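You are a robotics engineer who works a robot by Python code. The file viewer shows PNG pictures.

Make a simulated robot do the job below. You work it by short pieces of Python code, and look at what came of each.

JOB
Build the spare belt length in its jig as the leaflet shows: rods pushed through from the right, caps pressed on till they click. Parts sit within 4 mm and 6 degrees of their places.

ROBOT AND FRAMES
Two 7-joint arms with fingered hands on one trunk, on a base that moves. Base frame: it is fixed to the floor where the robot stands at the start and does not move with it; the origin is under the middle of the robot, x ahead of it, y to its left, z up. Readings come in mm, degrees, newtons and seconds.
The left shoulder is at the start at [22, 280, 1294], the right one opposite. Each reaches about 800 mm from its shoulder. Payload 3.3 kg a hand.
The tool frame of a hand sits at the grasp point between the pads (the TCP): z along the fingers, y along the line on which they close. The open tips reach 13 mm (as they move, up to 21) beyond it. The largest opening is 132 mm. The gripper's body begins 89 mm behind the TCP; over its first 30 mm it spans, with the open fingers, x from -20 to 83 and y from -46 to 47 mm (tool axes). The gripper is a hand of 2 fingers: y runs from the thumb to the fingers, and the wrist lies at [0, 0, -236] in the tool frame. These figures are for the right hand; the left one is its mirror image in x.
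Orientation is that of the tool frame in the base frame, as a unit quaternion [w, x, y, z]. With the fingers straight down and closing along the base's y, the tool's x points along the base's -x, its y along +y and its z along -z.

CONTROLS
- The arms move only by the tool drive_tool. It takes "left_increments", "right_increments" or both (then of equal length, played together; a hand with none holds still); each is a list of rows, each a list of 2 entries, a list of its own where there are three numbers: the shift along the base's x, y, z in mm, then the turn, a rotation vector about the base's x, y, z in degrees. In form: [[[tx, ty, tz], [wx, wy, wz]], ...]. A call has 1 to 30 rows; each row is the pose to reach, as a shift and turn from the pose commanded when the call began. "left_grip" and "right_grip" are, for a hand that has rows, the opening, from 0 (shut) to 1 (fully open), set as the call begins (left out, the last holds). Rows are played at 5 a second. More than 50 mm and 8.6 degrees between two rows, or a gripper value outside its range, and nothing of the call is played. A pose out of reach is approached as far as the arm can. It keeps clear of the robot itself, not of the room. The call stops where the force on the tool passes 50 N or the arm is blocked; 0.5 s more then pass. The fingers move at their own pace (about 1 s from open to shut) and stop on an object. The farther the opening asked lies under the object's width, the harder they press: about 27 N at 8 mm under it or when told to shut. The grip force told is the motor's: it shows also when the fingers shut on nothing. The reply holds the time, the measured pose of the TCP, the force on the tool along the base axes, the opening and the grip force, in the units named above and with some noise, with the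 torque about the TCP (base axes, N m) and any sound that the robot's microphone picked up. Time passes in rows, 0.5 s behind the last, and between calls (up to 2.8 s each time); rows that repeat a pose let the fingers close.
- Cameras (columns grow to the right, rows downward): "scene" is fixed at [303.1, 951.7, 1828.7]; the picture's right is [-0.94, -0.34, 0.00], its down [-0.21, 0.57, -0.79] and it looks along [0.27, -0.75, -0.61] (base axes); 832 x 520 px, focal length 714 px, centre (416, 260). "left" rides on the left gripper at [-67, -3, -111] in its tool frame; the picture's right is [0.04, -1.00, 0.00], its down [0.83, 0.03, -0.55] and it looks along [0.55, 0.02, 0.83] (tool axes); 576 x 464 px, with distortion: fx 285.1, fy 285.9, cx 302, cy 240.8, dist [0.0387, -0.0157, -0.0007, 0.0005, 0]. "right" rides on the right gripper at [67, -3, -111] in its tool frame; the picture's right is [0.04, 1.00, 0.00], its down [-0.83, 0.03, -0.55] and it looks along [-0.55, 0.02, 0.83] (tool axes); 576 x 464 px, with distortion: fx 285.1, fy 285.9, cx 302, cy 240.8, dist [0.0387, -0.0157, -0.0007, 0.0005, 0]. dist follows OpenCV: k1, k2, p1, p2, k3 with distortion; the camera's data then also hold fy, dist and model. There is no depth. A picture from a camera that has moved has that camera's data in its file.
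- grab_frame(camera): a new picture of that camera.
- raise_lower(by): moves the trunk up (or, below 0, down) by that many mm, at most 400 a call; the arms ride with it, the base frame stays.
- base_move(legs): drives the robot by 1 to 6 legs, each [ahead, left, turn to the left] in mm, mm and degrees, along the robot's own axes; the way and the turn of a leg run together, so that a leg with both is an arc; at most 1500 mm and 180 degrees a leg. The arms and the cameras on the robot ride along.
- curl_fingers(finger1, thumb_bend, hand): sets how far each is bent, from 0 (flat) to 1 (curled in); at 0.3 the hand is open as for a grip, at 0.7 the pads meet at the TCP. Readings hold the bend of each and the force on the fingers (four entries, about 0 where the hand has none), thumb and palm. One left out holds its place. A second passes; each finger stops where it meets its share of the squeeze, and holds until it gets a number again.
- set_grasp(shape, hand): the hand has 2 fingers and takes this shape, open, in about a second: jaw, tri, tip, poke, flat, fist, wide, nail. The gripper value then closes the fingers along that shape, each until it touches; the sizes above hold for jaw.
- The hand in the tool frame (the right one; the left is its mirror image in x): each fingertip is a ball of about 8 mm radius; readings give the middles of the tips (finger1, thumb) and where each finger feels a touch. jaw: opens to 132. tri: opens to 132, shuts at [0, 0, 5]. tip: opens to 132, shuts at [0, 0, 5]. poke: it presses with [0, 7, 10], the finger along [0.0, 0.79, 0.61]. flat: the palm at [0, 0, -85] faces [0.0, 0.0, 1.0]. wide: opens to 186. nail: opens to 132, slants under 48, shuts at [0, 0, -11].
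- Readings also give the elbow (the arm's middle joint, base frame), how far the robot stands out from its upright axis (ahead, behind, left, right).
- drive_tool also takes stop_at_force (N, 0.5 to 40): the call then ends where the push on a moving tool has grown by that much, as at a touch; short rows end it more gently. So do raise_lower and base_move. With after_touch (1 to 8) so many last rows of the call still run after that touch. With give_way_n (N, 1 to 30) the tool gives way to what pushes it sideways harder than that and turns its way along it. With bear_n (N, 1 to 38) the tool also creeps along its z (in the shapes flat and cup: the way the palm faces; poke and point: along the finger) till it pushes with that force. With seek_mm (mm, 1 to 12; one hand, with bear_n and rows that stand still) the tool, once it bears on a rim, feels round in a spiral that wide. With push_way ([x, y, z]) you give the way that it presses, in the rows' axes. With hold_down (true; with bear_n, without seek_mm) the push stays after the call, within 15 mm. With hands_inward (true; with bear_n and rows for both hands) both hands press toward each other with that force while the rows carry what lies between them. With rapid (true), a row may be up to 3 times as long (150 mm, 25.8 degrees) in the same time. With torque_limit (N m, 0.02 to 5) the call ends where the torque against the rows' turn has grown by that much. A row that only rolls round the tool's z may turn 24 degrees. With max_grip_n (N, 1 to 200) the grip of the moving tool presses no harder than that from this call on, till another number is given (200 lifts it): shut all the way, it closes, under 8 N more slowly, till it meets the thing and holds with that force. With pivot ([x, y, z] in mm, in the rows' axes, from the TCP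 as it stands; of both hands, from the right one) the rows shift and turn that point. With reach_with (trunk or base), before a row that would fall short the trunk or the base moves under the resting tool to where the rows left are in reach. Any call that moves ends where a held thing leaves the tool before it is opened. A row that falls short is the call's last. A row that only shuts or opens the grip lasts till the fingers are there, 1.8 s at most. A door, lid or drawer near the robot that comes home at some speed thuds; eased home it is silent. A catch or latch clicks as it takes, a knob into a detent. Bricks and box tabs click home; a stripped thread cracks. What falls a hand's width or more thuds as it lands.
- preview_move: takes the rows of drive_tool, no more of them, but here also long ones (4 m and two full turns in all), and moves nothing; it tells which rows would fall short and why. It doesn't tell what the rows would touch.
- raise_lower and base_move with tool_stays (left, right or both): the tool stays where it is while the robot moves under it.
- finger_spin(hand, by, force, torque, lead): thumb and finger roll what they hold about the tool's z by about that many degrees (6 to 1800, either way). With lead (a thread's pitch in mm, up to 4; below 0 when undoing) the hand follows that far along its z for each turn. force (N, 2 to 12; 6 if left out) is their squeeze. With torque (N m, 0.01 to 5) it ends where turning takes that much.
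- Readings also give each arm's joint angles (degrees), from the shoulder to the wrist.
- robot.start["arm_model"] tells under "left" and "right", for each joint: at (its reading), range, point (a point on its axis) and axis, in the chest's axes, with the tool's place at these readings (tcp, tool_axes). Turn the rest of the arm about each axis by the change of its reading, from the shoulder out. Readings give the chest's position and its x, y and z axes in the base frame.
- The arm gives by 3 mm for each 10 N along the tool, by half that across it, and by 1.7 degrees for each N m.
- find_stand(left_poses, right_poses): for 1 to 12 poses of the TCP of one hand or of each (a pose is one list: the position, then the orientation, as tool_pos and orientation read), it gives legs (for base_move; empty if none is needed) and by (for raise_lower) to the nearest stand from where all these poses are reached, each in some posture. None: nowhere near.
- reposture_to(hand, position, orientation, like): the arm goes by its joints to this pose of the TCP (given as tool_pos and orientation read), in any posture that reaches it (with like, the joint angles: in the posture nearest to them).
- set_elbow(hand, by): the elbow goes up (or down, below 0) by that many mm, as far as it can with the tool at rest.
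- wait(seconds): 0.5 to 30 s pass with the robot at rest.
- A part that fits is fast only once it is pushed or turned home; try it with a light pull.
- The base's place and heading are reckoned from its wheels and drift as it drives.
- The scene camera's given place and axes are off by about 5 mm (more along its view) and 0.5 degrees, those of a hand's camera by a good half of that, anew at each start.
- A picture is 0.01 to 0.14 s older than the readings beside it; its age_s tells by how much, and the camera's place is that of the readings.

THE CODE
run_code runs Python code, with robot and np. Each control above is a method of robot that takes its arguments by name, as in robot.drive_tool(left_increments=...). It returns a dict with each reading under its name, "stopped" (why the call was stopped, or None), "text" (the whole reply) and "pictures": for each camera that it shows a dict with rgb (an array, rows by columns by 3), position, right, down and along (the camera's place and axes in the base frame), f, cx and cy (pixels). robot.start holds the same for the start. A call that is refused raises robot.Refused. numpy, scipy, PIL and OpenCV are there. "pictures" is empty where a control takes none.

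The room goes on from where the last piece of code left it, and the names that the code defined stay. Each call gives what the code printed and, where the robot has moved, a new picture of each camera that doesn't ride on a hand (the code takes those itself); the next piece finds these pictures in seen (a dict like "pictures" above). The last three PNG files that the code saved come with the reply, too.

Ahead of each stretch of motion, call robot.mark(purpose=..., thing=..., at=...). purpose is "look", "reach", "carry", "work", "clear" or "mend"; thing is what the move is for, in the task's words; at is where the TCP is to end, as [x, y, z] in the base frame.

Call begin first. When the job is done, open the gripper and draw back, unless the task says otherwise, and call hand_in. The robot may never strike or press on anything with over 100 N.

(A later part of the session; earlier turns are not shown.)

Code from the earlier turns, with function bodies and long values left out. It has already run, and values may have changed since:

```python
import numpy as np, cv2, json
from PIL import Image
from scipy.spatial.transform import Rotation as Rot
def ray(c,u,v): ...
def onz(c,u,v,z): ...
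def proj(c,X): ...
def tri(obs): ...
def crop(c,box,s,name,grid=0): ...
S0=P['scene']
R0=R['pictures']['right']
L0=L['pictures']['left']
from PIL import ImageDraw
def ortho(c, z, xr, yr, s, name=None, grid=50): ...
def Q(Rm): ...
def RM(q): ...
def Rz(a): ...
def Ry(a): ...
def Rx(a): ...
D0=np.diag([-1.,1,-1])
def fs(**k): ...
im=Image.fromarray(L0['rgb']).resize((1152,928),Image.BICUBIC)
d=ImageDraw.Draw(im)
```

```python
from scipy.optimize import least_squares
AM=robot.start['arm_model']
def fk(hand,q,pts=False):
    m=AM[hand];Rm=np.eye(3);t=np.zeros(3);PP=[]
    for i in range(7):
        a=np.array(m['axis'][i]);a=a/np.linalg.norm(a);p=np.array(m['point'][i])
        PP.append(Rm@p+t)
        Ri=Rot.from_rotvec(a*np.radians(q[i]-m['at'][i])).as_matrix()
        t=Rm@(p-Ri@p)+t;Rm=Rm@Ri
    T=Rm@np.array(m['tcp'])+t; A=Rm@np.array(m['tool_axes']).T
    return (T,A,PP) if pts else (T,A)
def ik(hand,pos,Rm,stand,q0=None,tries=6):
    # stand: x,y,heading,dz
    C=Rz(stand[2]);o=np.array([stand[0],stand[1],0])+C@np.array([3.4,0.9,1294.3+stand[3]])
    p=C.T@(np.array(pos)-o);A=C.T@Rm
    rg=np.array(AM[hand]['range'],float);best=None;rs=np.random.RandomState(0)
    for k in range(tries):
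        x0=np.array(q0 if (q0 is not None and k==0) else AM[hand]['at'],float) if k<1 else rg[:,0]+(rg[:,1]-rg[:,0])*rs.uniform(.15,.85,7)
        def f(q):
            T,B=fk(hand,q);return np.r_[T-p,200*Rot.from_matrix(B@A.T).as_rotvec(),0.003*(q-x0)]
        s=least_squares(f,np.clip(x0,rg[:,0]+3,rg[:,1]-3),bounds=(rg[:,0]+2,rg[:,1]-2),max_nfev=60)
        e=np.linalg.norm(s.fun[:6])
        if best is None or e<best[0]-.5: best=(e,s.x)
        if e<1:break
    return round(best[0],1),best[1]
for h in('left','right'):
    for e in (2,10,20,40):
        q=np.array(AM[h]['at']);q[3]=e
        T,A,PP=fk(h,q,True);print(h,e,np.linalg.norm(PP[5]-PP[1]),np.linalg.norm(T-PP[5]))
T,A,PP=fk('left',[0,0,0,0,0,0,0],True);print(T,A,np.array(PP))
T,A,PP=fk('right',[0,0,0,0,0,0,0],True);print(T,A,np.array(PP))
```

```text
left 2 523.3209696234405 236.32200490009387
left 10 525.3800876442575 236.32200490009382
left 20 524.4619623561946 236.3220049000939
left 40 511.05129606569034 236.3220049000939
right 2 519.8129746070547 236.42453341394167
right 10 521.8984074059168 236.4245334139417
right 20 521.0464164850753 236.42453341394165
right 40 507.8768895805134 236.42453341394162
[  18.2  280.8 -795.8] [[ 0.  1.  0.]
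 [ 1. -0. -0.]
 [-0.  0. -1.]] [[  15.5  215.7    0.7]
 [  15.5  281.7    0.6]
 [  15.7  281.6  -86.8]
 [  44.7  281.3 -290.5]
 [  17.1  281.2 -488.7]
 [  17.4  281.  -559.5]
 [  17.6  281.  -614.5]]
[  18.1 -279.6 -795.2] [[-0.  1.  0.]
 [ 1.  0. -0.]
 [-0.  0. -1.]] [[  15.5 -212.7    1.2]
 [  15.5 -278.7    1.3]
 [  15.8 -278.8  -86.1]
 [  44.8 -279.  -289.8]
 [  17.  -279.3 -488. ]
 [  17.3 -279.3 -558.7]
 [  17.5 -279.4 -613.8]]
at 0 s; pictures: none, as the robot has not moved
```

```python
for uv in [(0,113),(130,131),(354,158),(576,181)]: print('R',onz(R0,*uv,850))
for uv in [(14,42),(288,56),(570,69)]: print('L',onz(L0,*uv,850))
for uv in [(475,513),(520,410),(555,325),(120,374),(412,96)]: print('S',onz(S0,*uv,850))
crop(R0,(0,60,576,200),2.5,'a.png',20)
import time
t0=time.time()
for st in [(260,-200,-4,-60),(260,-200,-4,-130)]:
    print(st)
    for n,p in dict(B1=(780,150,862),B2=(580,215,862),B3=(490,60,862),W1=(780,0,862),G2=(690,230,862),G4=(780,-115,862),WF=(640,-95,880),cap=(485,245,862),j1=(630,-270,910),j1r=(630,-400,910),j5=(450,-270,910),j5r=(450,-380,910),j5h=(450,-270,980)).items():
        print(n,*ik('left',p,D0,st,tries=2))
print(time.time()-t0)
```

```text
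R [ 347.9 -627.1  850. ]
R [ 362.3 -469.9  850. ]
R [ 385.  -169.2  850. ]
R [408.1 154.2 850. ]
L [428.6 339.7 850. ]
L [405.9  51.9 850. ]
L [ 379.1 -255.9  850. ]
S [433.3 325.3 850. ]
S [415.5 101.8 850. ]
S [ 400.4 -137.5  850. ]
S [1135.3  270.6  850. ]
S [ 1040.7 -1048.5   850. ]
(260, -200, -4, -60)
B1 0.0 [  93.1   24.5 -129.6   47.9  -61.7   26.9 -146.8]
B2 0.0 [ 112.9   65.9 -139.7  114.5  -60.4   -2.8 -132.2]
B3 1.5 [ 109.8   30.  -145.   142.   -46.5  -20.   -80.9]
W1 0.0 [  91.3    6.3 -125.3   44.4  -64.9   25.4 -132.7]
G2 0.0 [ 107.3   47.4 -142.6   83.3  -51.8   15.9 -140.1]
G4 3.7 [  87.9  -16.5 -145.    25.5  -55.8   45.6 -117.9]
WF 0.0 [ 104.2    6.4 -125.4   96.3  -55.2   10.8  -87.3]
cap 0.0 [ 107.3   91.1 -126.9  129.7  -75.   -12.6 -138.9]
j1 9.2 [  91.4  -21.   -99.3   54.3  -80.7    6.6 -100.1]
j1r 78.7 [ 86.  -21.  -93.3  57.6 -68.1  -3.4 -98.2]
j5 14.4 [ 89.8 -21.  -94.6  99.  -82.   -1.  -56. ]
j5r 70.6 [ 82.3 -21.  -90.7  87.5 -74.8  -8.1 -69.6]
j5h 10.5 [109.9 -21.  -92.7 103.  -73.4  15.4 -49.8]
(260, -200, -4, -130)
B1 0.0 [ 103.9   25.8 -132.5   54.7  -66.5   30.8 -145.5]
B2 0.0 [ 127.    68.4 -137.4  119.6  -73.2    5.2 -129.5]
B3 22.7 [ 127.4   30.2 -145.   142.   -44.8    2.1  -81.4]
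W1 0.0 [ 101.9    8.2 -127.    52.7  -68.    30.4 -129.4]
G2 0.0 [ 119.7   48.2 -144.1   87.6  -59.9   20.6 -140.4]
G4 0.0 [  99.7  -15.  -145.    35.3  -56.9   50.8 -114.6]
WF 0.0 [ 113.8    8.6 -121.   100.4  -59.4   18.6  -85.6]
cap 0.0 [  -9.9  123.5  -22.1  137.2  -44.3    1.5 -131.9]
j1 8.2 [ 106.   -21.  -104.2   60.   -78.1   22.6  -94. ]
j1r 77.4 [101.5 -21.  -98.8  62.5 -65.1  12.5 -87.9]
j5 10.5 [109.9 -21.  -92.7 103.  -73.4  15.4 -49.8]
j5r 68.7 [104.9 -21.  -93.   92.9 -64.7  10.8 -58. ]
j5h 0.3 [133.5 -21.  -95.3 101.3 -58.   34.9 -45.4]
7.581570863723755
at 0 s; pictures: a.png
```

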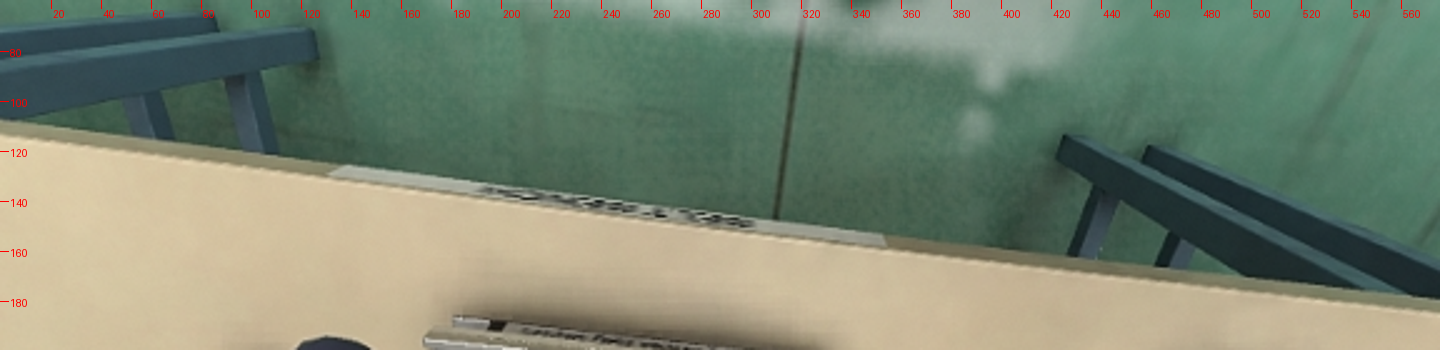

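```python
def rod_(a,t):
    K=np.array([[0,-a[2],a[1]],[a[2],0,-a[0]],[-a[1],a[0],0]]);return np.eye(3)+np.sin(t)*K+(1-np.cos(t))*K@K
_M={h:(np.array(AM[h]['axis'])/np.linalg.norm(AM[h]['axis'],axis=1)[:,None],np.array(AM[h]['point']),np.array(AM[h]['at']),np.array(AM[h]['tcp']),np.array(AM[h]['tool_axes']).T,np.array(AM[h]['range'],float)) for h in AM}
def fkj(hand,q):
    ax,pt,at,tcp,TA,rg=_M[hand];Rm=np.eye(3);t=np.zeros(3);PP=np.zeros((7,3));AA=np.zeros((7,3))
    for i in range(7):
        PP[i]=Rm@pt[i]+t;AA[i]=Rm@ax[i]
        Ri=rod_(ax[i],np.radians(q[i]-at[i]));t=Rm@(pt[i]-Ri@pt[i])+t;Rm=Rm@Ri
    T=Rm@tcp+t
    J=np.vstack([np.cross(AA,T-PP).T,200*AA.T])*np.pi/180
    return T,Rm@TA,J,PP
def rv_(M):
    v=np.array([M[2,1]-M[1,2],M[0,2]-M[2,0],M[1,0]-M[0,1]])/2;s=np.linalg.norm(v);c=(np.trace(M)-1)/2
    return v*(np.arctan2(s,c)/s) if s>1e-9 else v
def ikf(hand,p,A,q0,mg=3,it=40):
    rg=_M[hand][5];q=np.clip(np.array(q0,float),rg[:,0]+mg,rg[:,1]-mg)
    for k in range(it):
        T,B,J,PP=fkj(hand,q);e=np.r_[p-T,200*rv_(A@B.T)];n=np.linalg.norm(e)
        if n<.5:break
        if n>100:e=e*100/n
        w=np.ones(7)
        for _ in range(3):
            Jw=J*w;dq=Jw.T@np.linalg.solve(Jw@Jw.T+.05*np.eye(6),e)
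            bad=((q+dq<rg[:,0]+mg)&(q<rg[:,0]+mg+.01))|((q+dq>rg[:,1]-mg)&(q>rg[:,1]-mg-.01))
            if not bad.any():break
            w[bad]=0
        m=np.abs(dq).max()
        if m>20:dq*=20/m
        q=np.clip(q+dq,rg[:,0]+mg,rg[:,1]-mg)
    return n,q
def ik(hand,pos,Rm,stand,q0=None):
    C=Rz(stand[2]);o=np.array([stand[0],stand[1],0])+C@np.array([3.4,0.9,1294.3+stand[3]])
    p=C.T@(np.array(pos)-o);A=C.T@Rm;best=(1e9,None)
    sg=-1 if hand=='left' else 1
    for s in ([q0] if q0 is not None else [])+[[100,20,-115,90,-65,15,sg*90],[100,20,-115,90,-65,15,-sg*90],[40,70,-60,90,-60,-20,0]]:
        n,q=ikf(hand,p,A,s)
        if n<best[0]:best=(n,q)
        if n<1:break
    return round(best[0],1),best[1]
for dz,z in ((0,862),(-100,862),(-100,910),(-180,862)):
    print('dz',dz,'z',z,' cols y=700..-250 step -50')
    for x in range(600,99,-50):
        print(x,' '.join('#' if ik('left',(x,y,z),D0,(0,0,0,dz))[0]<1.5 else '.' for y in range(700,-251,-50)))
```

```text
dz 0 z 862  cols y=700..-250 step -50
600 . . . . . . . . . . . . . . . . . . . .
550 . . . . . . . . . . . . . . . . . . . .
500 . . . . . . # # # # # # # . . . . . . .
450 . . . # # # # # # # # # # . . . . . . .
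400 . . # # # # # # # # # # # # . . . . . .
350 . # # # # # # # # # # # # # # . . . . .
300 # # # # # # # # # # # # # # # . . . . .
250 # # # # # # # # # # # # # # # # . . . .
200 # # # # # # # # # # # # # # # # . . . .
150 # # # # # # # # . . # # # # # . . . . .
100 # # # # # # # . . . . # # . . . # . . .
dz -100 z 862  cols y=700..-250 step -50
600 . . . . . . . . . . . . . . . . . . . .
550 . . . . . . . # # # # # . . . . . . . .
500 . . . . . # # # # # # # # # . . . . . .
450 . . . # # # # # # # # # # # . . . . . .
400 . . # # # # # # # # # # # # # . . . . .
350 . # . # # # # # # # # # # # # . . . . .
300 # # . # # # # # # # # # # # # . . . . .
250 # # # . # # # # # # # # # # # . . . . .
200 # # # # # # . . . . . # # # # . . . . .
150 # # # # # . . . . . . . # # . . . . . .
100 # # # # # . . . . . . . . . . . . . . .
dz -100 z 910  cols y=700..-250 step -50
600 . . . . . . . . . . . . . . . . . . . .
550 . . . . . . . # # # # # # . . . . . . .
500 . . . . . # # # # # # # # # . . . . . .
450 . . . # # # # # # # # # # # . . . . . .
400 . . # # # # # # # # # # # # # . . . . .
350 . # . # # # # # # # # # # # # . . . . .
300 # # . # # # # # # # # # # # # . . . . .
250 # # # # # . # # . . # # # # # . . . . .
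200 # # # # # # . . . . . . # # # . . . . .
150 # # # # # . . . . . . . . # . . . . . .
100 # # # # . . . . . . . . . . . . . . . .
dz -180 z 862  cols y=700..-250 step -50
600 . . . . . . . . . . . . . . . . . . . .
550 . . . . . . . # # # # # # . . . . . . .
500 . . . . . # # # # # # # # # . . . . . .
450 . . . # # # # # # # # # # # . . . . . .
400 . . # # # # # # # # # # # # # . . . . .
350 . # . # # # # # # # # # # # # . . . . .
300 . . . . . # # # # # # # # # # . . . . .
250 # # # # # # # # . . # # # # # . . . . .
200 # # # # # # . . . . . . # # # . . . . .
150 # # # # # . . . . . . . . # # . . . . .
100 # # # # . . . . . . . . . # . . . . . .
at 0 s; pictures: none, as the robot has not moved
```

```python
LOG=[]
def brief(r,h=None):
    global ST
    ST=r
    s=f"stopped={r.get('stopped')} t={r.get('clock')} base={r.get('robot x, y, heading')}"
    for k in (['left','right'] if h is None else [h]):
        s+=f"\n {k}: pos={r[k+'_tool_pos']} q={r[k+'_orientation']} F={r[k+'_ft_force']} M={r[k+'_moment']} w={r[k+'_width']} gf={r[k+'_finger_force']} j={r[k+'_joint angles']}"
    for ln in r['text'].split('\n'):
        if any(w in ln.lower() for w in ('sound','click','thud','short','heard','microphone')): s+='\n  !! '+ln
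    print(s)
def grab(cam):
    g=robot.grab_frame(camera=cam); c=g['pictures'][cam]; LOG.append((cam,c)); return c
def show(c,name,s=2): Image.fromarray(c['rgb']).resize((int(c['rgb'].shape[1]*s),int(c['rgb'].shape[0]*s)),Image.BICUBIC).save(name)
robot.mark(purpose='reach',thing='blue belt module beside the jig',at=[603,-285,1077])
r=robot.raise_lower(by=-60); brief(r)
r=robot.base_move(legs=[[272,-40,0]]); brief(r); print(r['text'])
R1=grab('right'); L1=grab('left'); show(R1,'a.png'); show(L1,'b.png')
```

```text
stopped=None t=1.3 base=[2.7, -1.5, 0.0]
 left: pos=[344.3, 40.8, 1050.9] q=[-0.001, 0.001, 1.0, 0.001] F=[0.4, 0.1, 0.0] M=[0.0, 0.0, 0.01] w=131.9 gf=0.0 j=[122.1, -2.5, -101.7, 92.5, -75.3, 30.4, -84.3]
 right: pos=[329.5, -244.3, 1075.8] q=[0.0, 0.0, 1.0, 0.002] F=[-0.7, -0.4, 0.0] M=[0.0, -0.02, -0.03] w=132.1 gf=0.0 j=[128.1, 36.2, -102.5, 120.3, -83.6, 30.4, 82.5]
stopped=None t=4.1 base=[281.0, -39.5, -0.0]
 left: pos=[625.4, 0.6, 1050.4] q=[0.0, 0.001, 1.0, 0.001] F=[-0.1, 0.4, -0.7] M=[0.03, -0.02, -0.03] w=131.9 gf=0.0 j=[122.1, -2.5, -101.6, 92.8, -75.3, 30.3, -84.0]
 right: pos=[609.9, -285.2, 1078.7] q=[0.0, 0.0, 1.0, 0.001] F=[0.4, 0.1, 0.2] M=[-0.03, 0.01, -0.05] w=132.1 gf=0.1 j=[128.2, 36.3, -102.4, 120.6, -83.6, 30.5, 82.8]
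clock: 4.1
left_tool_pos: [625.4, 0.6, 1050.4]
left_orientation: [0.0, 0.001, 1.0, 0.001]
left_ft_force: [-0.1, 0.4, -0.7]
left_moment: [0.03, -0.02, -0.03]
left_width: 131.9
left_finger_force: 0.0
left_shape: jaw
left_bend: [0.3, 0.3]
left_finger forces: [0.0, 0.1, 0.1, 0.0, 0.0, 0.0]
left_fingertips: [[0.4, 73.6, 4.9], [-0.3, -74.9, 6.2]]
left_joint angles: [122.1, -2.5, -101.6, 92.8, -75.3, 30.3, -84.0]
left_elbow: [559.8, 201.3, 1379.7]
right_tool_pos: [609.9, -285.2, 1078.7]
right_orientation: [0.0, 0.0, 1.0, 0.001]
right_ft_force: [0.4, 0.1, 0.2]
right_moment: [-0.03, 0.01, -0.05]
right_width: 132.1
right_finger_force: 0.1
right_shape: jaw
right_bend: [0.3, 0.3]
right_finger forces: [0.0, 0.0, 0.0, 0.0, 0.0, 0.0]
right_fingertips: [[-0.6, 73.9, 5.2], [0.2, -74.3, 5.5]]
right_joint angles: [128.2, 36.3, -102.4, 120.6, -83.6, 30.5, 82.8]
right_elbow: [509.6, -471.4, 1380.2]
trunk travel left (down, up): [-515.0, 246.0]
robot x, y, heading: [281.0, -39.5, -0.0]
stands out: [435.0, 297.0, 333.0, 496.0]
chest position: [289.4, -41.1, 1232.5]
chest axes: [[0.9998, -0.0003, -0.0195], [0.0004, 1.0, 0.001], [0.0195, -0.001, 0.9998]]
at 4 s; pictures: scene, a.png, b.png
```

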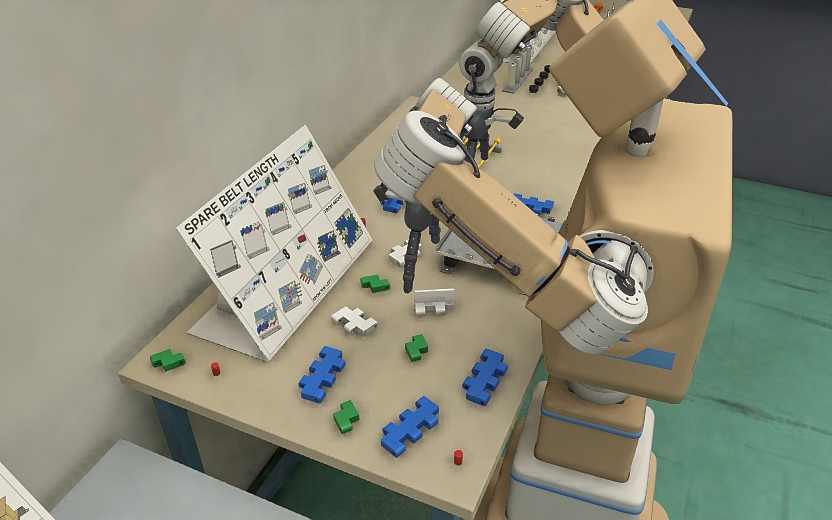

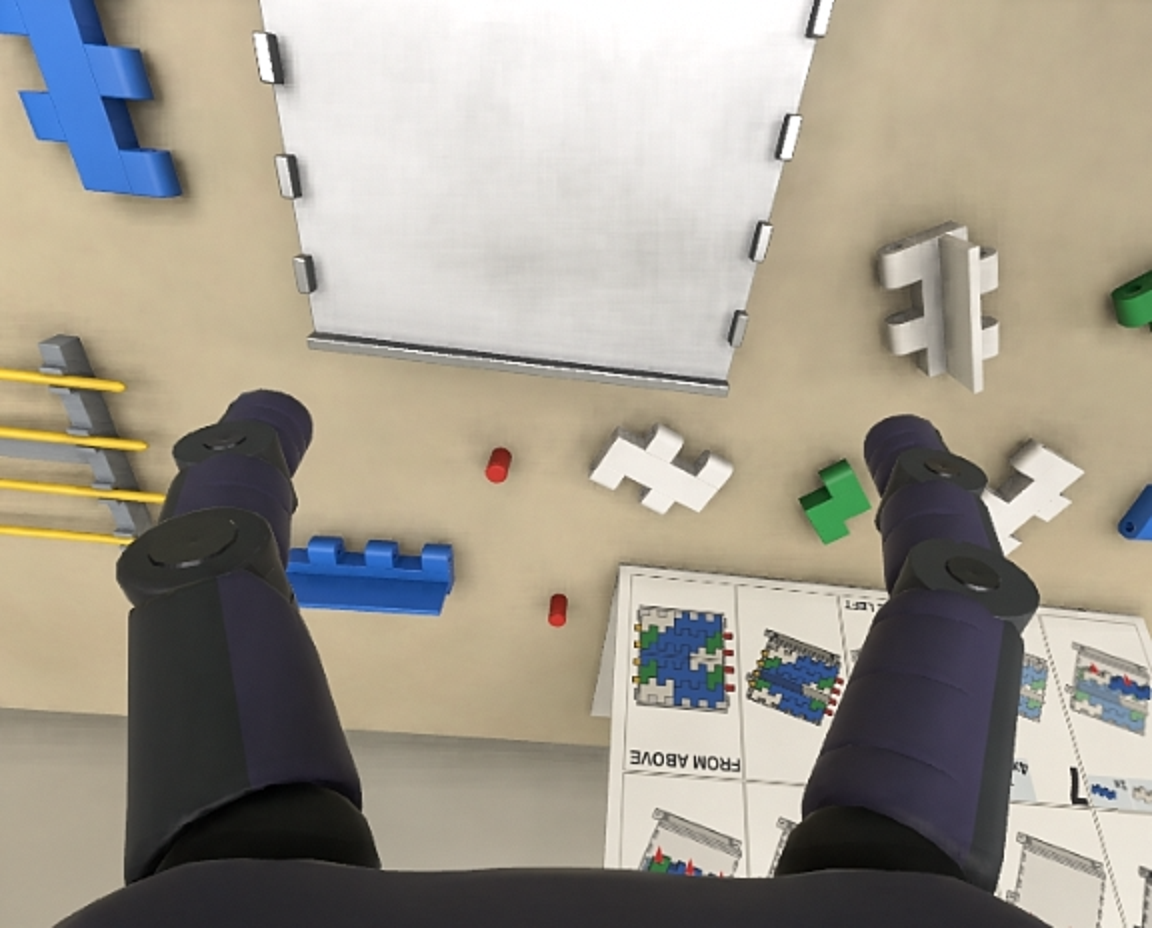

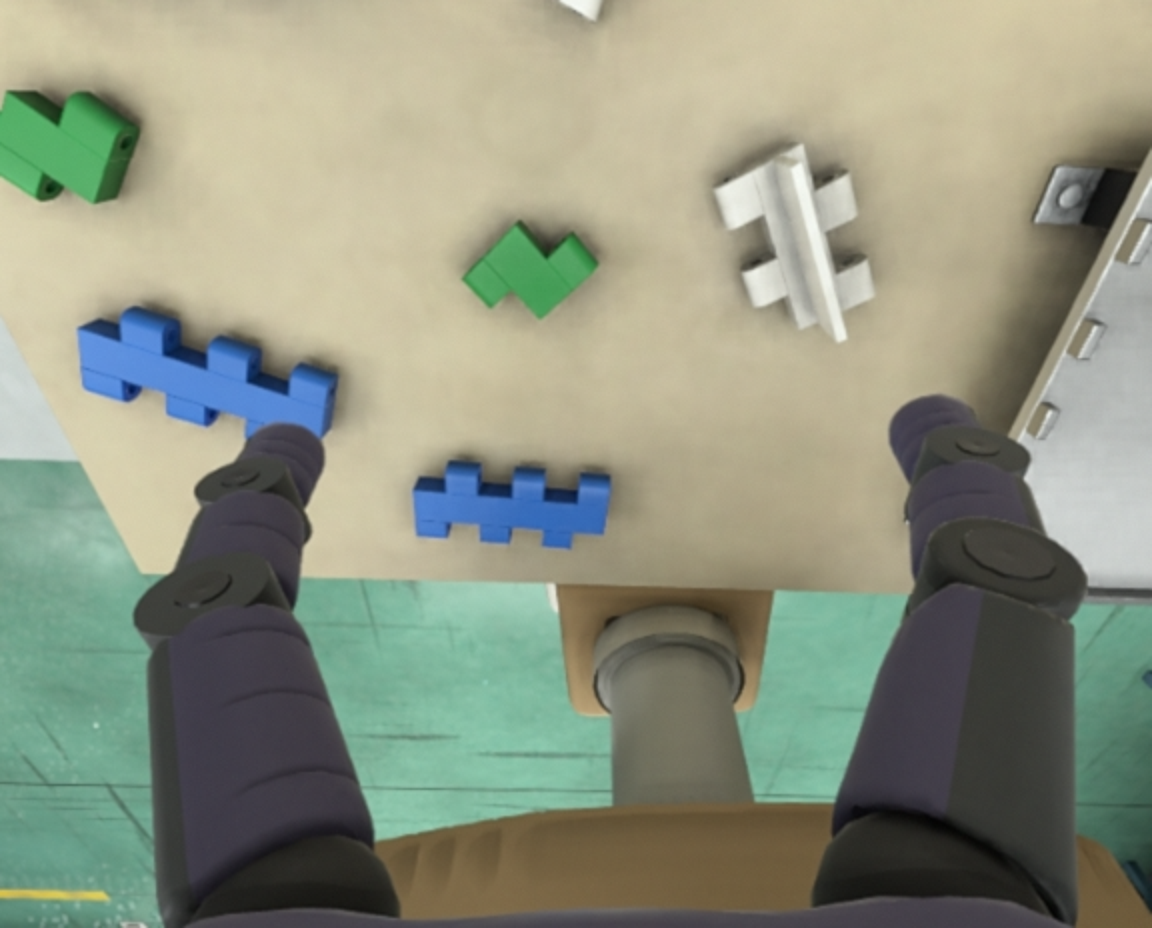

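```python
def grabn(cam,n=4):
    cs=[robot.grab_frame(camera=cam)['pictures'][cam] for i in range(n)]
    c=dict(cs[0]); c['rgb']=np.clip(np.mean([x['rgb'] for x in cs],0)+.5,0,255).astype(np.uint8)
    for k in('position','right','down','along'): c[k]=np.mean([x[k] for x in cs],0)
    if n>1: c['spread']=np.std([x['position'] for x in cs],0)
    LOG.append((cam,c)); return c
R1=grabn('right',6);L1=grabn('left',6);print(R1['spread'],R1['position'],L1['position'])
im=Image.fromarray(R1['rgb']).crop((300,280,440,440)).rotate(180).resize((1120,1280),Image.LANCZOS);im.save('a.png')
ortho(L1,866,(420,720),(-160,290),3,'b.png',20)
ortho(R1,866,(480,900),(-620,0),2.2,'c.png',20)
```

```text
[0. 0. 0.] [ 543.1 -288.1 1186.8] [ 693.9   -3.3 1161.8]
at 4 s; pictures: a.png, b.png, c.png
```

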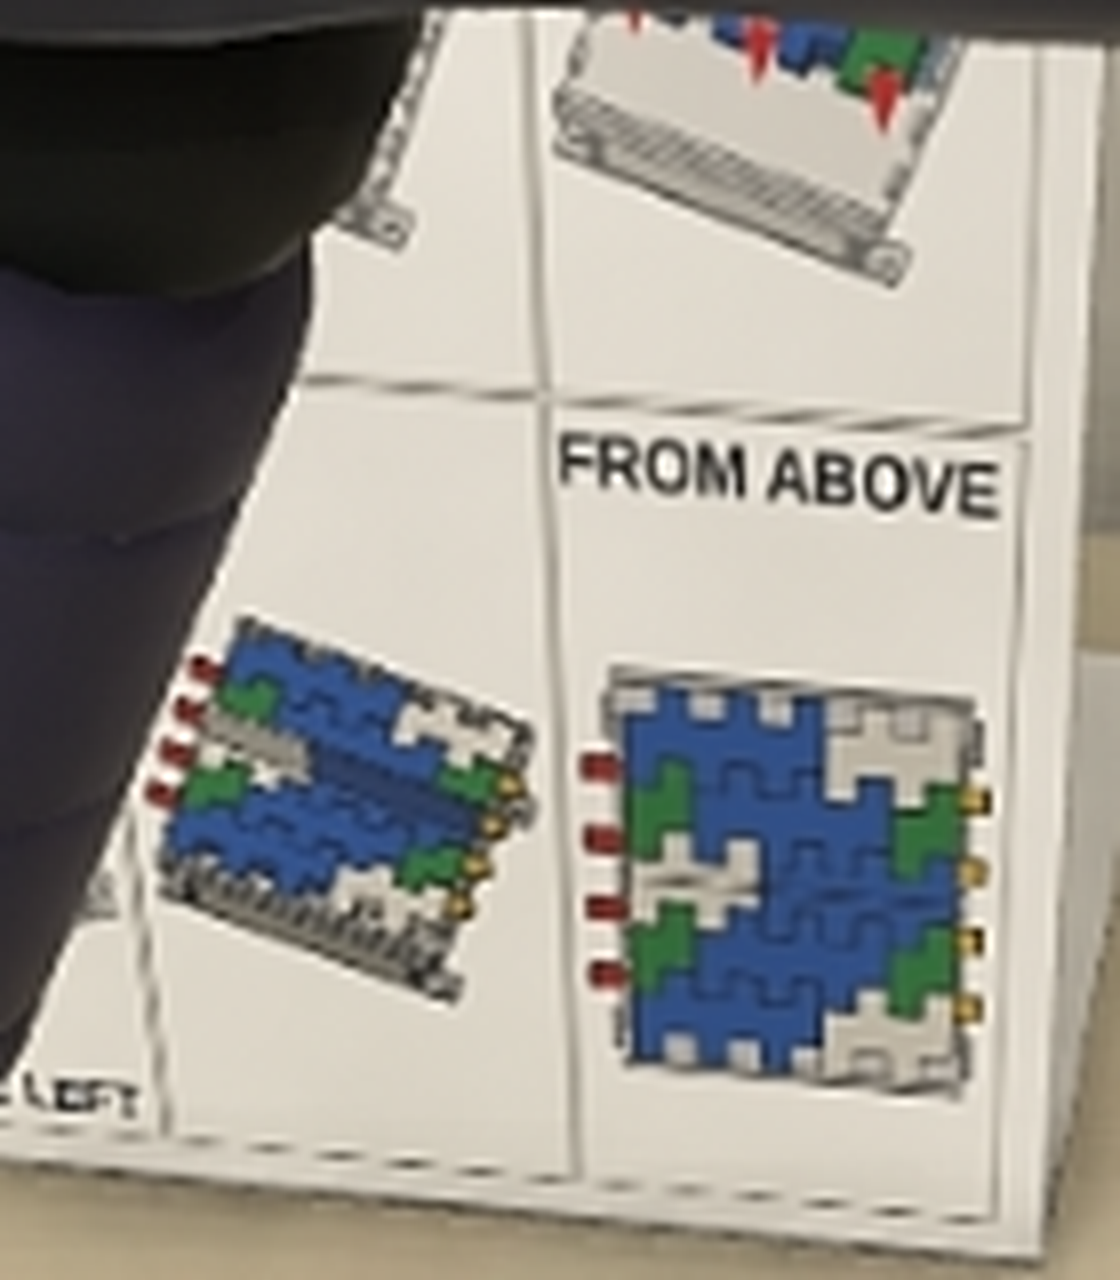

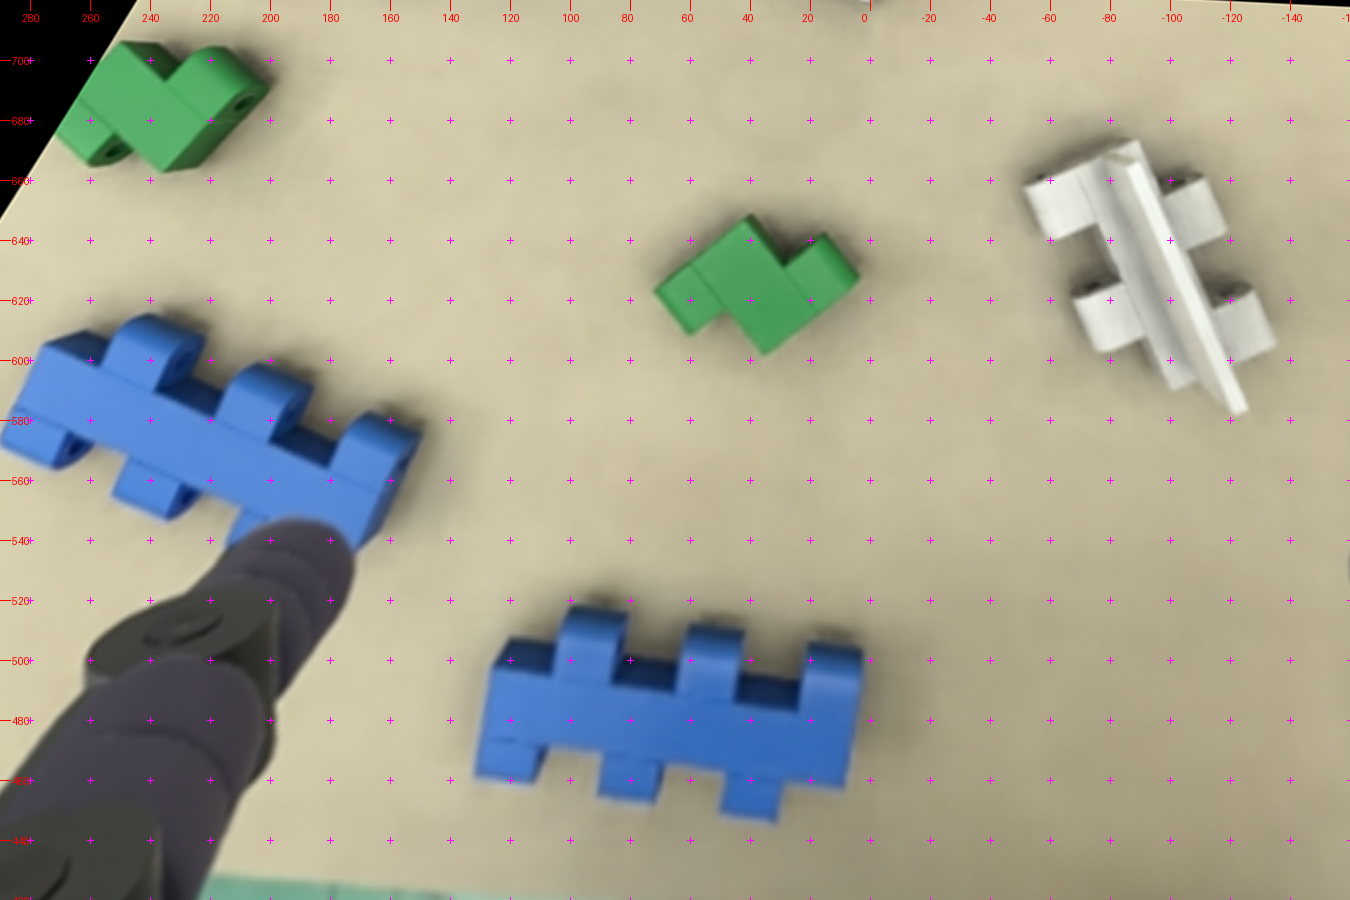

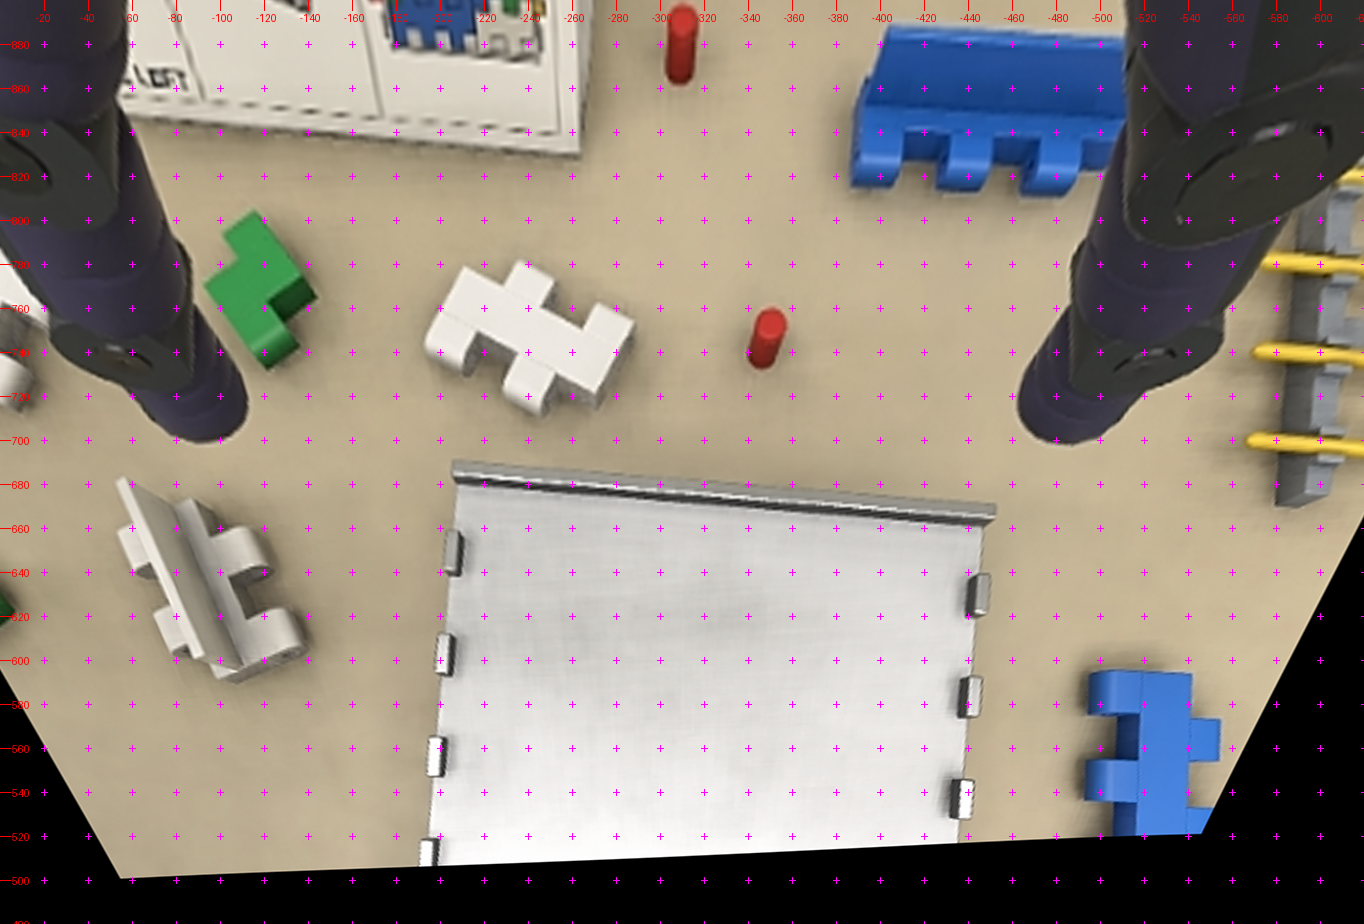

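```python
crop(R1,(420,100,520,210),10,'a.png',10)
crop(L1,(345,60,450,180),10,'b.png',10)
crop(R1,(110,0,430,210),4.4,'c.png',10)
```

```text
at 4 s; pictures: a.png, b.png, c.png
```

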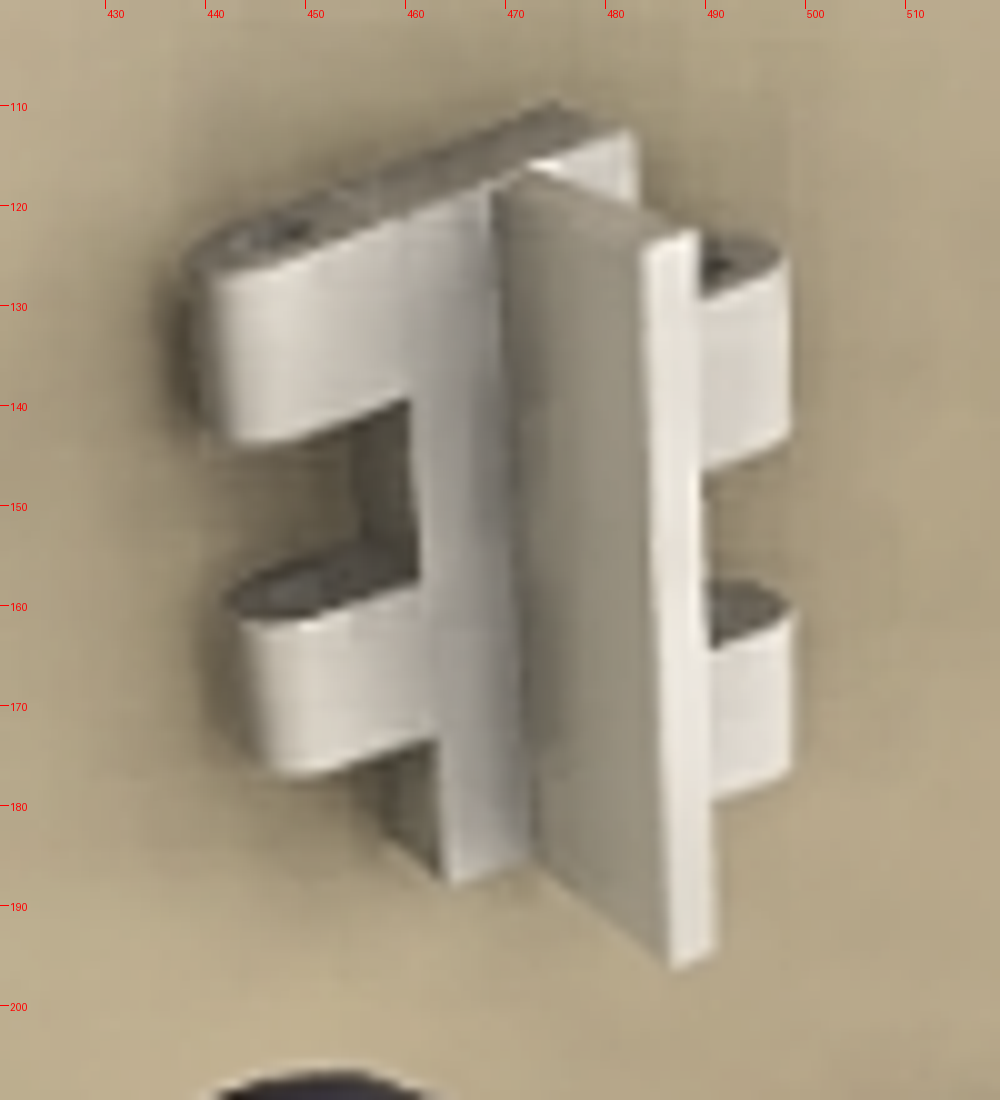

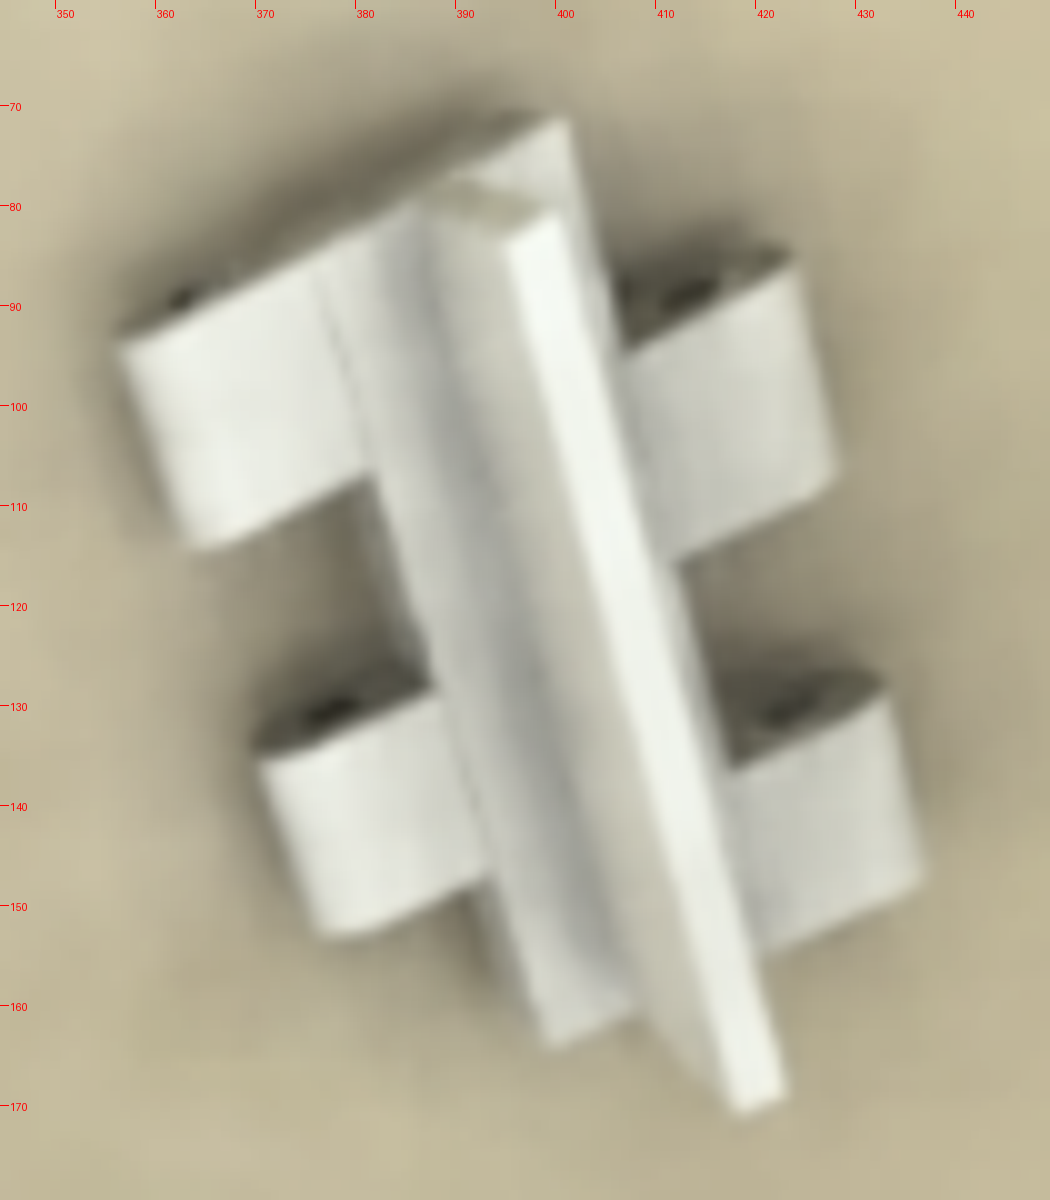

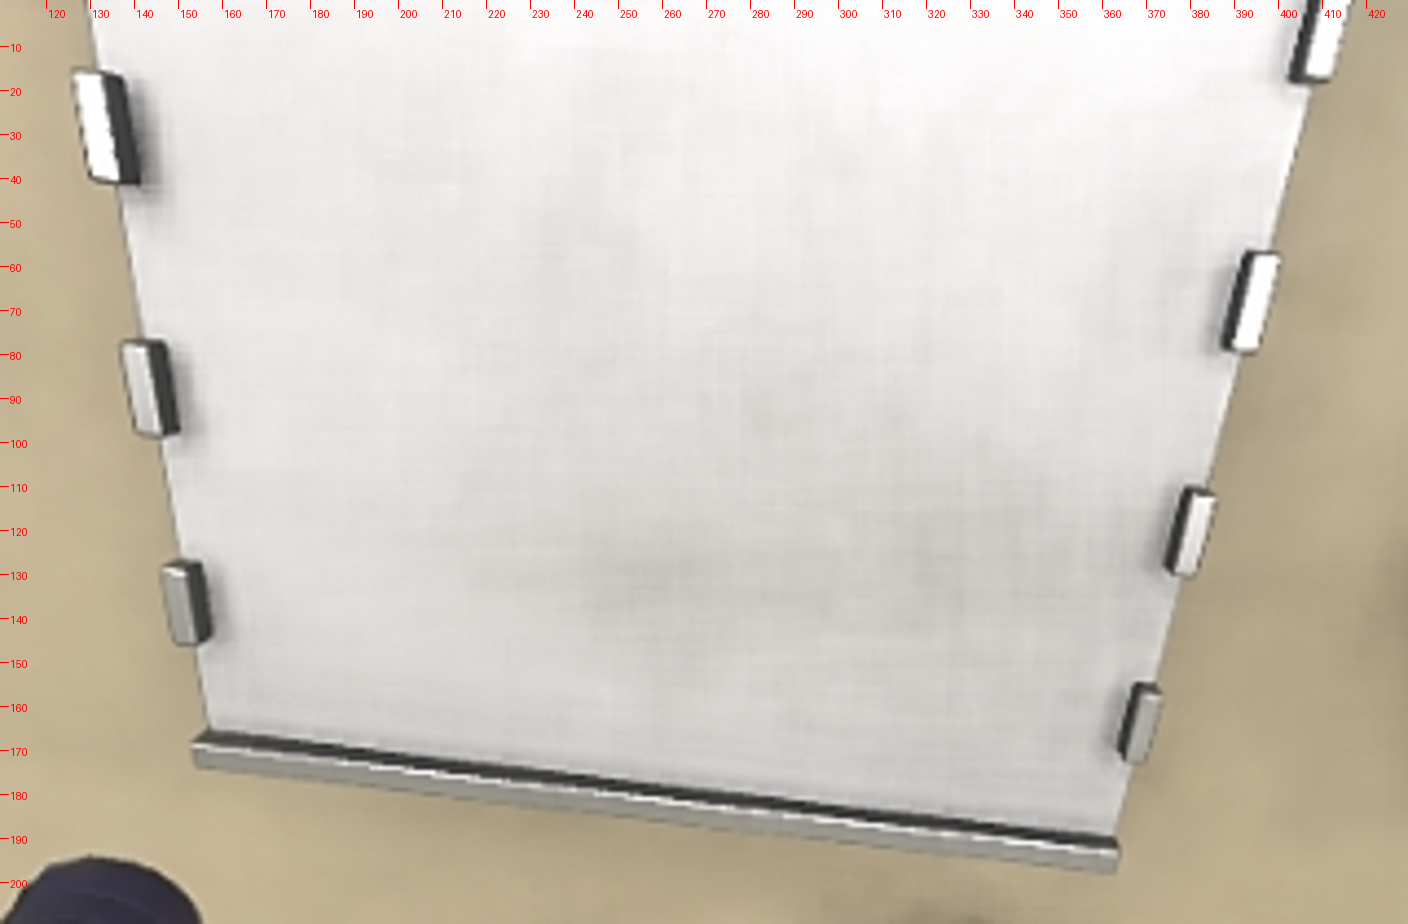

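```python
for a,b in [((482.5,112.5),(399,164.3)),((464.3,188),(401,71)),((483.7,124),(423,169)),((489,122.3),(418,171.3)),((486.6,196.5),(400,80.7)),((491,194.5),(395.3,84))]:
    print(*tri([(R1,*a),(L1,*b)]))
print('tabs top centres')
for a,b in [((150.5,137),(186.3,302.5)),((141.5,88),(183.5,284)),((131,28),(180.7,264.3)),((370.3,164.5),(311.8,312.7)),((382,120.5),(315,295.7)),((395.5,68.5),(319.3,277))]:
    print(*tri([(R1,*a),(R0,*b)]))
print('cap',*tri([(R1,248,236),(R0,241.8,336.5)]))
print('rail',*tri([(R1,153.3,173.3),(R0,186.5,317.8)]),*tri([(R1,363,198),(R0,310,326.3)]))
```

```text
[590.7 -99.7 867.6] [0.3, 0.3]
[673.3 -88.6 867.6] [0.5, 0.5]
[ 595.9 -112.8  898.4] [0.3, 0.3]
[ 594.1 -108.5  898.6] [0.5, 0.5]
[669.2 -80.1 898.4] [0.0, 0.0]
[666.9 -76.6 898.5] [0.2, 0.2]
tabs top centres
[ 618.2 -425.2  907.8] [0.4, 0.4]
[ 578.1 -422.8  907. ] [0.4, 0.4]
[ 537.2 -418.8  908.5] [0.5, 0.5]
[ 635.2 -215.2  907.6] [0.2, 0.2]
[ 594.2 -212.2  908.6] [0.3, 0.3]
[ 554.4 -208.6  908. ] [0.3, 0.3]
cap [ 747.5 -349.1  872.5] [0.3, 0.3]
rail [ 652.5 -430.2  910.2] [0.4, 0.4] [ 672.3 -216.1  905.7] [0.3, 0.3]
at 4 s; pictures: none, as the robot has not moved
```

```python
from scipy.spatial.transform import Slerp
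def cur(h): return np.array(ST[h+'_tool_pos'],float),RM(ST[h+'_orientation'])
def path(h,wps,step=42,rstep=7.5,rnd=35,ease=True,nmin=1,start=None):
    """wps: list of (pos,R). Corners rounded; gives absolute poses"""
    p0,R0_=cur(h) if start is None else start
    Ps=[p0]+[np.array(w[0],float) for w in wps]; Rs=[R0_]+[w[1] for w in wps]
    # dense polyline with parameter t (index space)
    n=len(Ps)-1;T=[];X=[]
    def lin(t):
        i=min(int(t),n-1);return Ps[i]+(Ps[i+1]-Ps[i])*(t-i)
    Ls=[max(np.linalg.norm(Ps[i+1]-Ps[i]),1e-6) for i in range(n)]
    for t in np.linspace(0,n,200*n+1):
        x=lin(t);k=int(round(t))
        if 0<k<n:
            a=min(rnd/Ls[k-1],.5);b=min(rnd/Ls[k],.5)
            if k-a<t<k+b:
                s=.5*(t-(k-a))/a if t<k else .5+.5*(t-k)/b
                x=(1-s)**2*lin(k-a)+2*s*(1-s)*Ps[k]+s*s*lin(k+b)
        T.append(t);X.append(x)
    T=np.array(T);X=np.array(X);RR=Slerp(np.arange(n+1),Rot.from_matrix(Rs))(T)
    ds=np.maximum(np.linalg.norm(np.diff(X,axis=0),axis=1)/step,np.degrees((RR[1:]*RR[:-1].inv()).magnitude())/rstep)+1e-9
    S=np.r_[0,np.cumsum(ds)];tot=S[-1]
    N=max(int(np.ceil(tot+(1.0 if ease and tot>1 else 0))),nmin)
    w=np.ones(N)
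    if ease and N>=3: w[0]=.55;w[-1]=.45
    s=np.cumsum(w)/w.sum()*tot
    tt=np.clip(np.interp(s,S,T),0,n)
    sl=Slerp(np.arange(n+1),Rot.from_matrix(Rs))
    return [(np.array([np.interp(t,T,X[:,k]) for k in range(3)]),sl(t).as_matrix()) for t in tt]
def rows(h,poses):
    p0,R0_=cur(h)
    return [[[round(float(v),2) for v in p-p0],[round(float(v),3) for v in np.degrees(Rot.from_matrix(Rm@R0_.T).as_rotvec())]] for p,Rm in poses]
def prev(h,poses):
    r=robot.preview_move(**{h+'_increments':rows(h,poses)}); return r['text']
def play(h,poses,grip=None,quiet=False,**kw):
    a={h+'_increments':rows(h,poses)}
    if grip is not None:a[h+'_grip']=float(grip)
    r=robot.drive_tool(**a,**kw)
    global ST
    ST=r
    if not quiet: brief(r,h)
    return r
def play2(pl,pr,gl=None,gr=None,**kw):
    n=max(len(pl),len(pr));pl=pl+[pl[-1]]*(n-len(pl));pr=pr+[pr[-1]]*(n-len(pr))
    a=dict(left_increments=rows('left',pl),right_increments=rows('right',pr))
    if gl is not None:a['left_grip']=float(gl)
    if gr is not None:a['right_grip']=float(gr)
    r=robot.drive_tool(**a,**kw);brief(r);return r
def HD(a): return Rz(a)@D0
pp=path('right',[((530,-550,960),HD(88))])
print(len(pp),prev('right',pp))
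for p,a in [((530,-550,867),88),((605,-290,915),-4.5),((605,-250,915),-4.5),((600,-380,915),-4.5),((735,-240,867),-25),((560,-400,915),-4.5),((750,-120,867),40)]:
    print(p,ik('right',p,HD(a),(281,-39.5,0,-60),ST['right_joint angles']),prev('right',[(np.array(p),HD(a))]).split('\n')[0])
```

```text
13 right hand would fall short: row 10, 11, 12, 13 (row 10: joint 3, 5 at its end (1 is at the shoulder); short by 4.0 mm and 1.0 degrees; another posture of the arm reaches the last pose; with reach_with the robot looks for a place from which the rows are in reach)
right fingertips at the last pose, as now bent (base frame): [[456.0, -546.0, 955.0], [604.0, -551.0, 955.0]]
(530, -550, 867) (np.float64(0.0), array([ 112.5,   85.3, -130.8,  109.4,  -72.2,   -4.2,  -65.2])) every row is in reach
(605, -290, 915) (np.float64(0.4), array([ 104.1,   36.6, -114.2,  120.3,  -70.8,    2.2,   86.1])) every row is in reach
(605, -250, 915) (np.float64(0.3), array([ 103.4,   28.9, -112.8,  118.6,  -70.1,    2.9,   92.3])) every row is in reach
(600, -380, 915) (np.float64(0.0), array([ 106.8,   53.5, -117.8,  120. ,  -72.9,    1.8,   68.8])) every row is in reach
(735, -240, 867) (np.float64(0.0), array([  94.4,   13.8, -118. ,   70.9,  -65.7,   12.8,   83.7])) every row is in reach
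(560, -400, 915) (np.float64(0.1), array([ 107.9,   61.9, -118. ,  129.2,  -75.4,   -0.9,   69.5])) every row is in reach
(750, -120, 867) (np.float64(0.3), array([  93.3,  -12.6, -129.3,   45.8,  -61.1,   29.3,   24.9])) every row is in reach
at 4 s; pictures: scene
```

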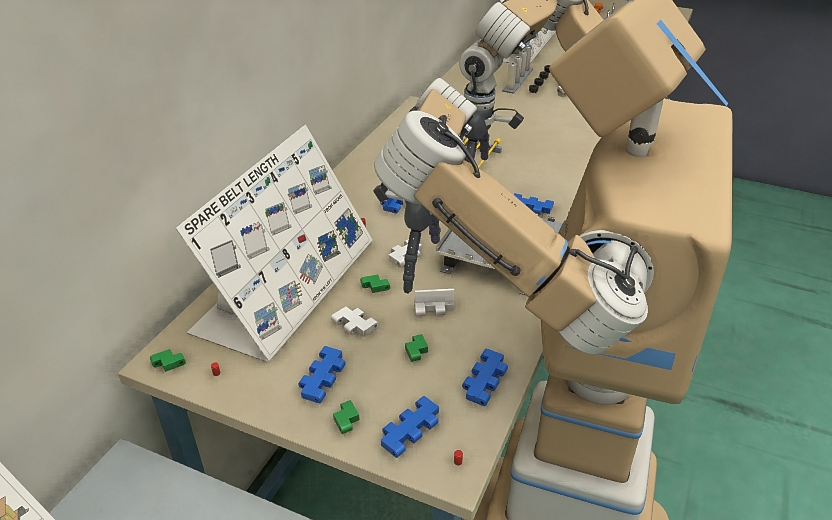

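```python
pp=path('right',[((545,-550,945),HD(88))])
t=prev('right',pp);print(len(pp),t)
if 'every row' in t:
    robot.mark(purpose='reach',thing='blue belt module beside the jig',at=[545,-550,867])
    play('right',pp,grip=66/132)
    print(ST['right_fingertips'],ST['right_bend'])
    R2=grabn('right',5);show(R2,'a.png',2.4)
```

```text
13 right hand would fall short: row 12, 13 (row 12: joint 3, 5 at its end (1 is at the shoulder); short by 17.0 mm and 5.0 degrees; another posture of the arm reaches the last pose; with reach_with the robot looks for a place from which the rows are in reach)
right fingertips at the last pose, as now bent (base frame): [[471.0, -546.0, 940.0], [619.0, -551.0, 940.0]]
at 4 s; pictures: scene
```

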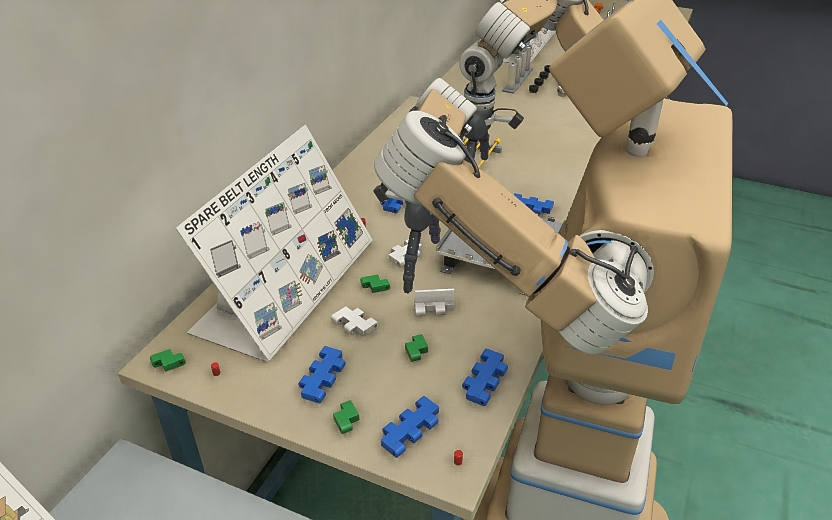

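```python
for wp in [[((600,-400,975),HD(40)),((545,-550,940),HD(88))],
           [((610,-420,960),HD(44)),((545,-550,930),HD(88))],
           [((630,-450,960),HD(50)),((560,-550,940),HD(88))],
           [((600,-400,975),HD(40)),((545,-530,940),HD(88))],
           [((545,-550,867),HD(88))],
           [((600,-400,975),HD(40)),((545,-550,940),HD(88)),((545,-550,867),HD(88))]]:
    pp=path('right',wp,rnd=60);print(len(pp),prev('right',pp).split('\n')[0])
for z in (867,900,940,980):
    print(z,ik('right',(545,-550,z),HD(88),(281,-39.5,0,-60),ST['right_joint angles']))
```

```text
13 right hand would fall short: row 13 (row 13: joint 3, 5 at its end (1 is at the shoulder); short by 11.0 mm and 3.0 degrees; another posture of the arm reaches the last pose; with reach_with the robot looks for a place from which the rows are in reach)
13 every row is in reach
13 every row is in reach
13 every row is in reach
13 every row is in reach
15 every row is in reach
867 (np.float64(0.0), array([ 110.8,   82. , -130.1,  106.5,  -70.6,   -2.6,  -65. ]))
900 (np.float64(0.0), array([ 124.4,   82.9, -136.4,  108.9,  -77.3,    0. ,  -63.6]))
940 (np.float64(0.4), array([-23.6, 103.3,  13.3, 112.2, -75.5,   7.3, -60.7]))
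980 (np.float64(0.3), array([-14. , 107.5,   8.9, 113.2, -78.2,  13.5, -60. ]))
at 4 s; pictures: scene
```

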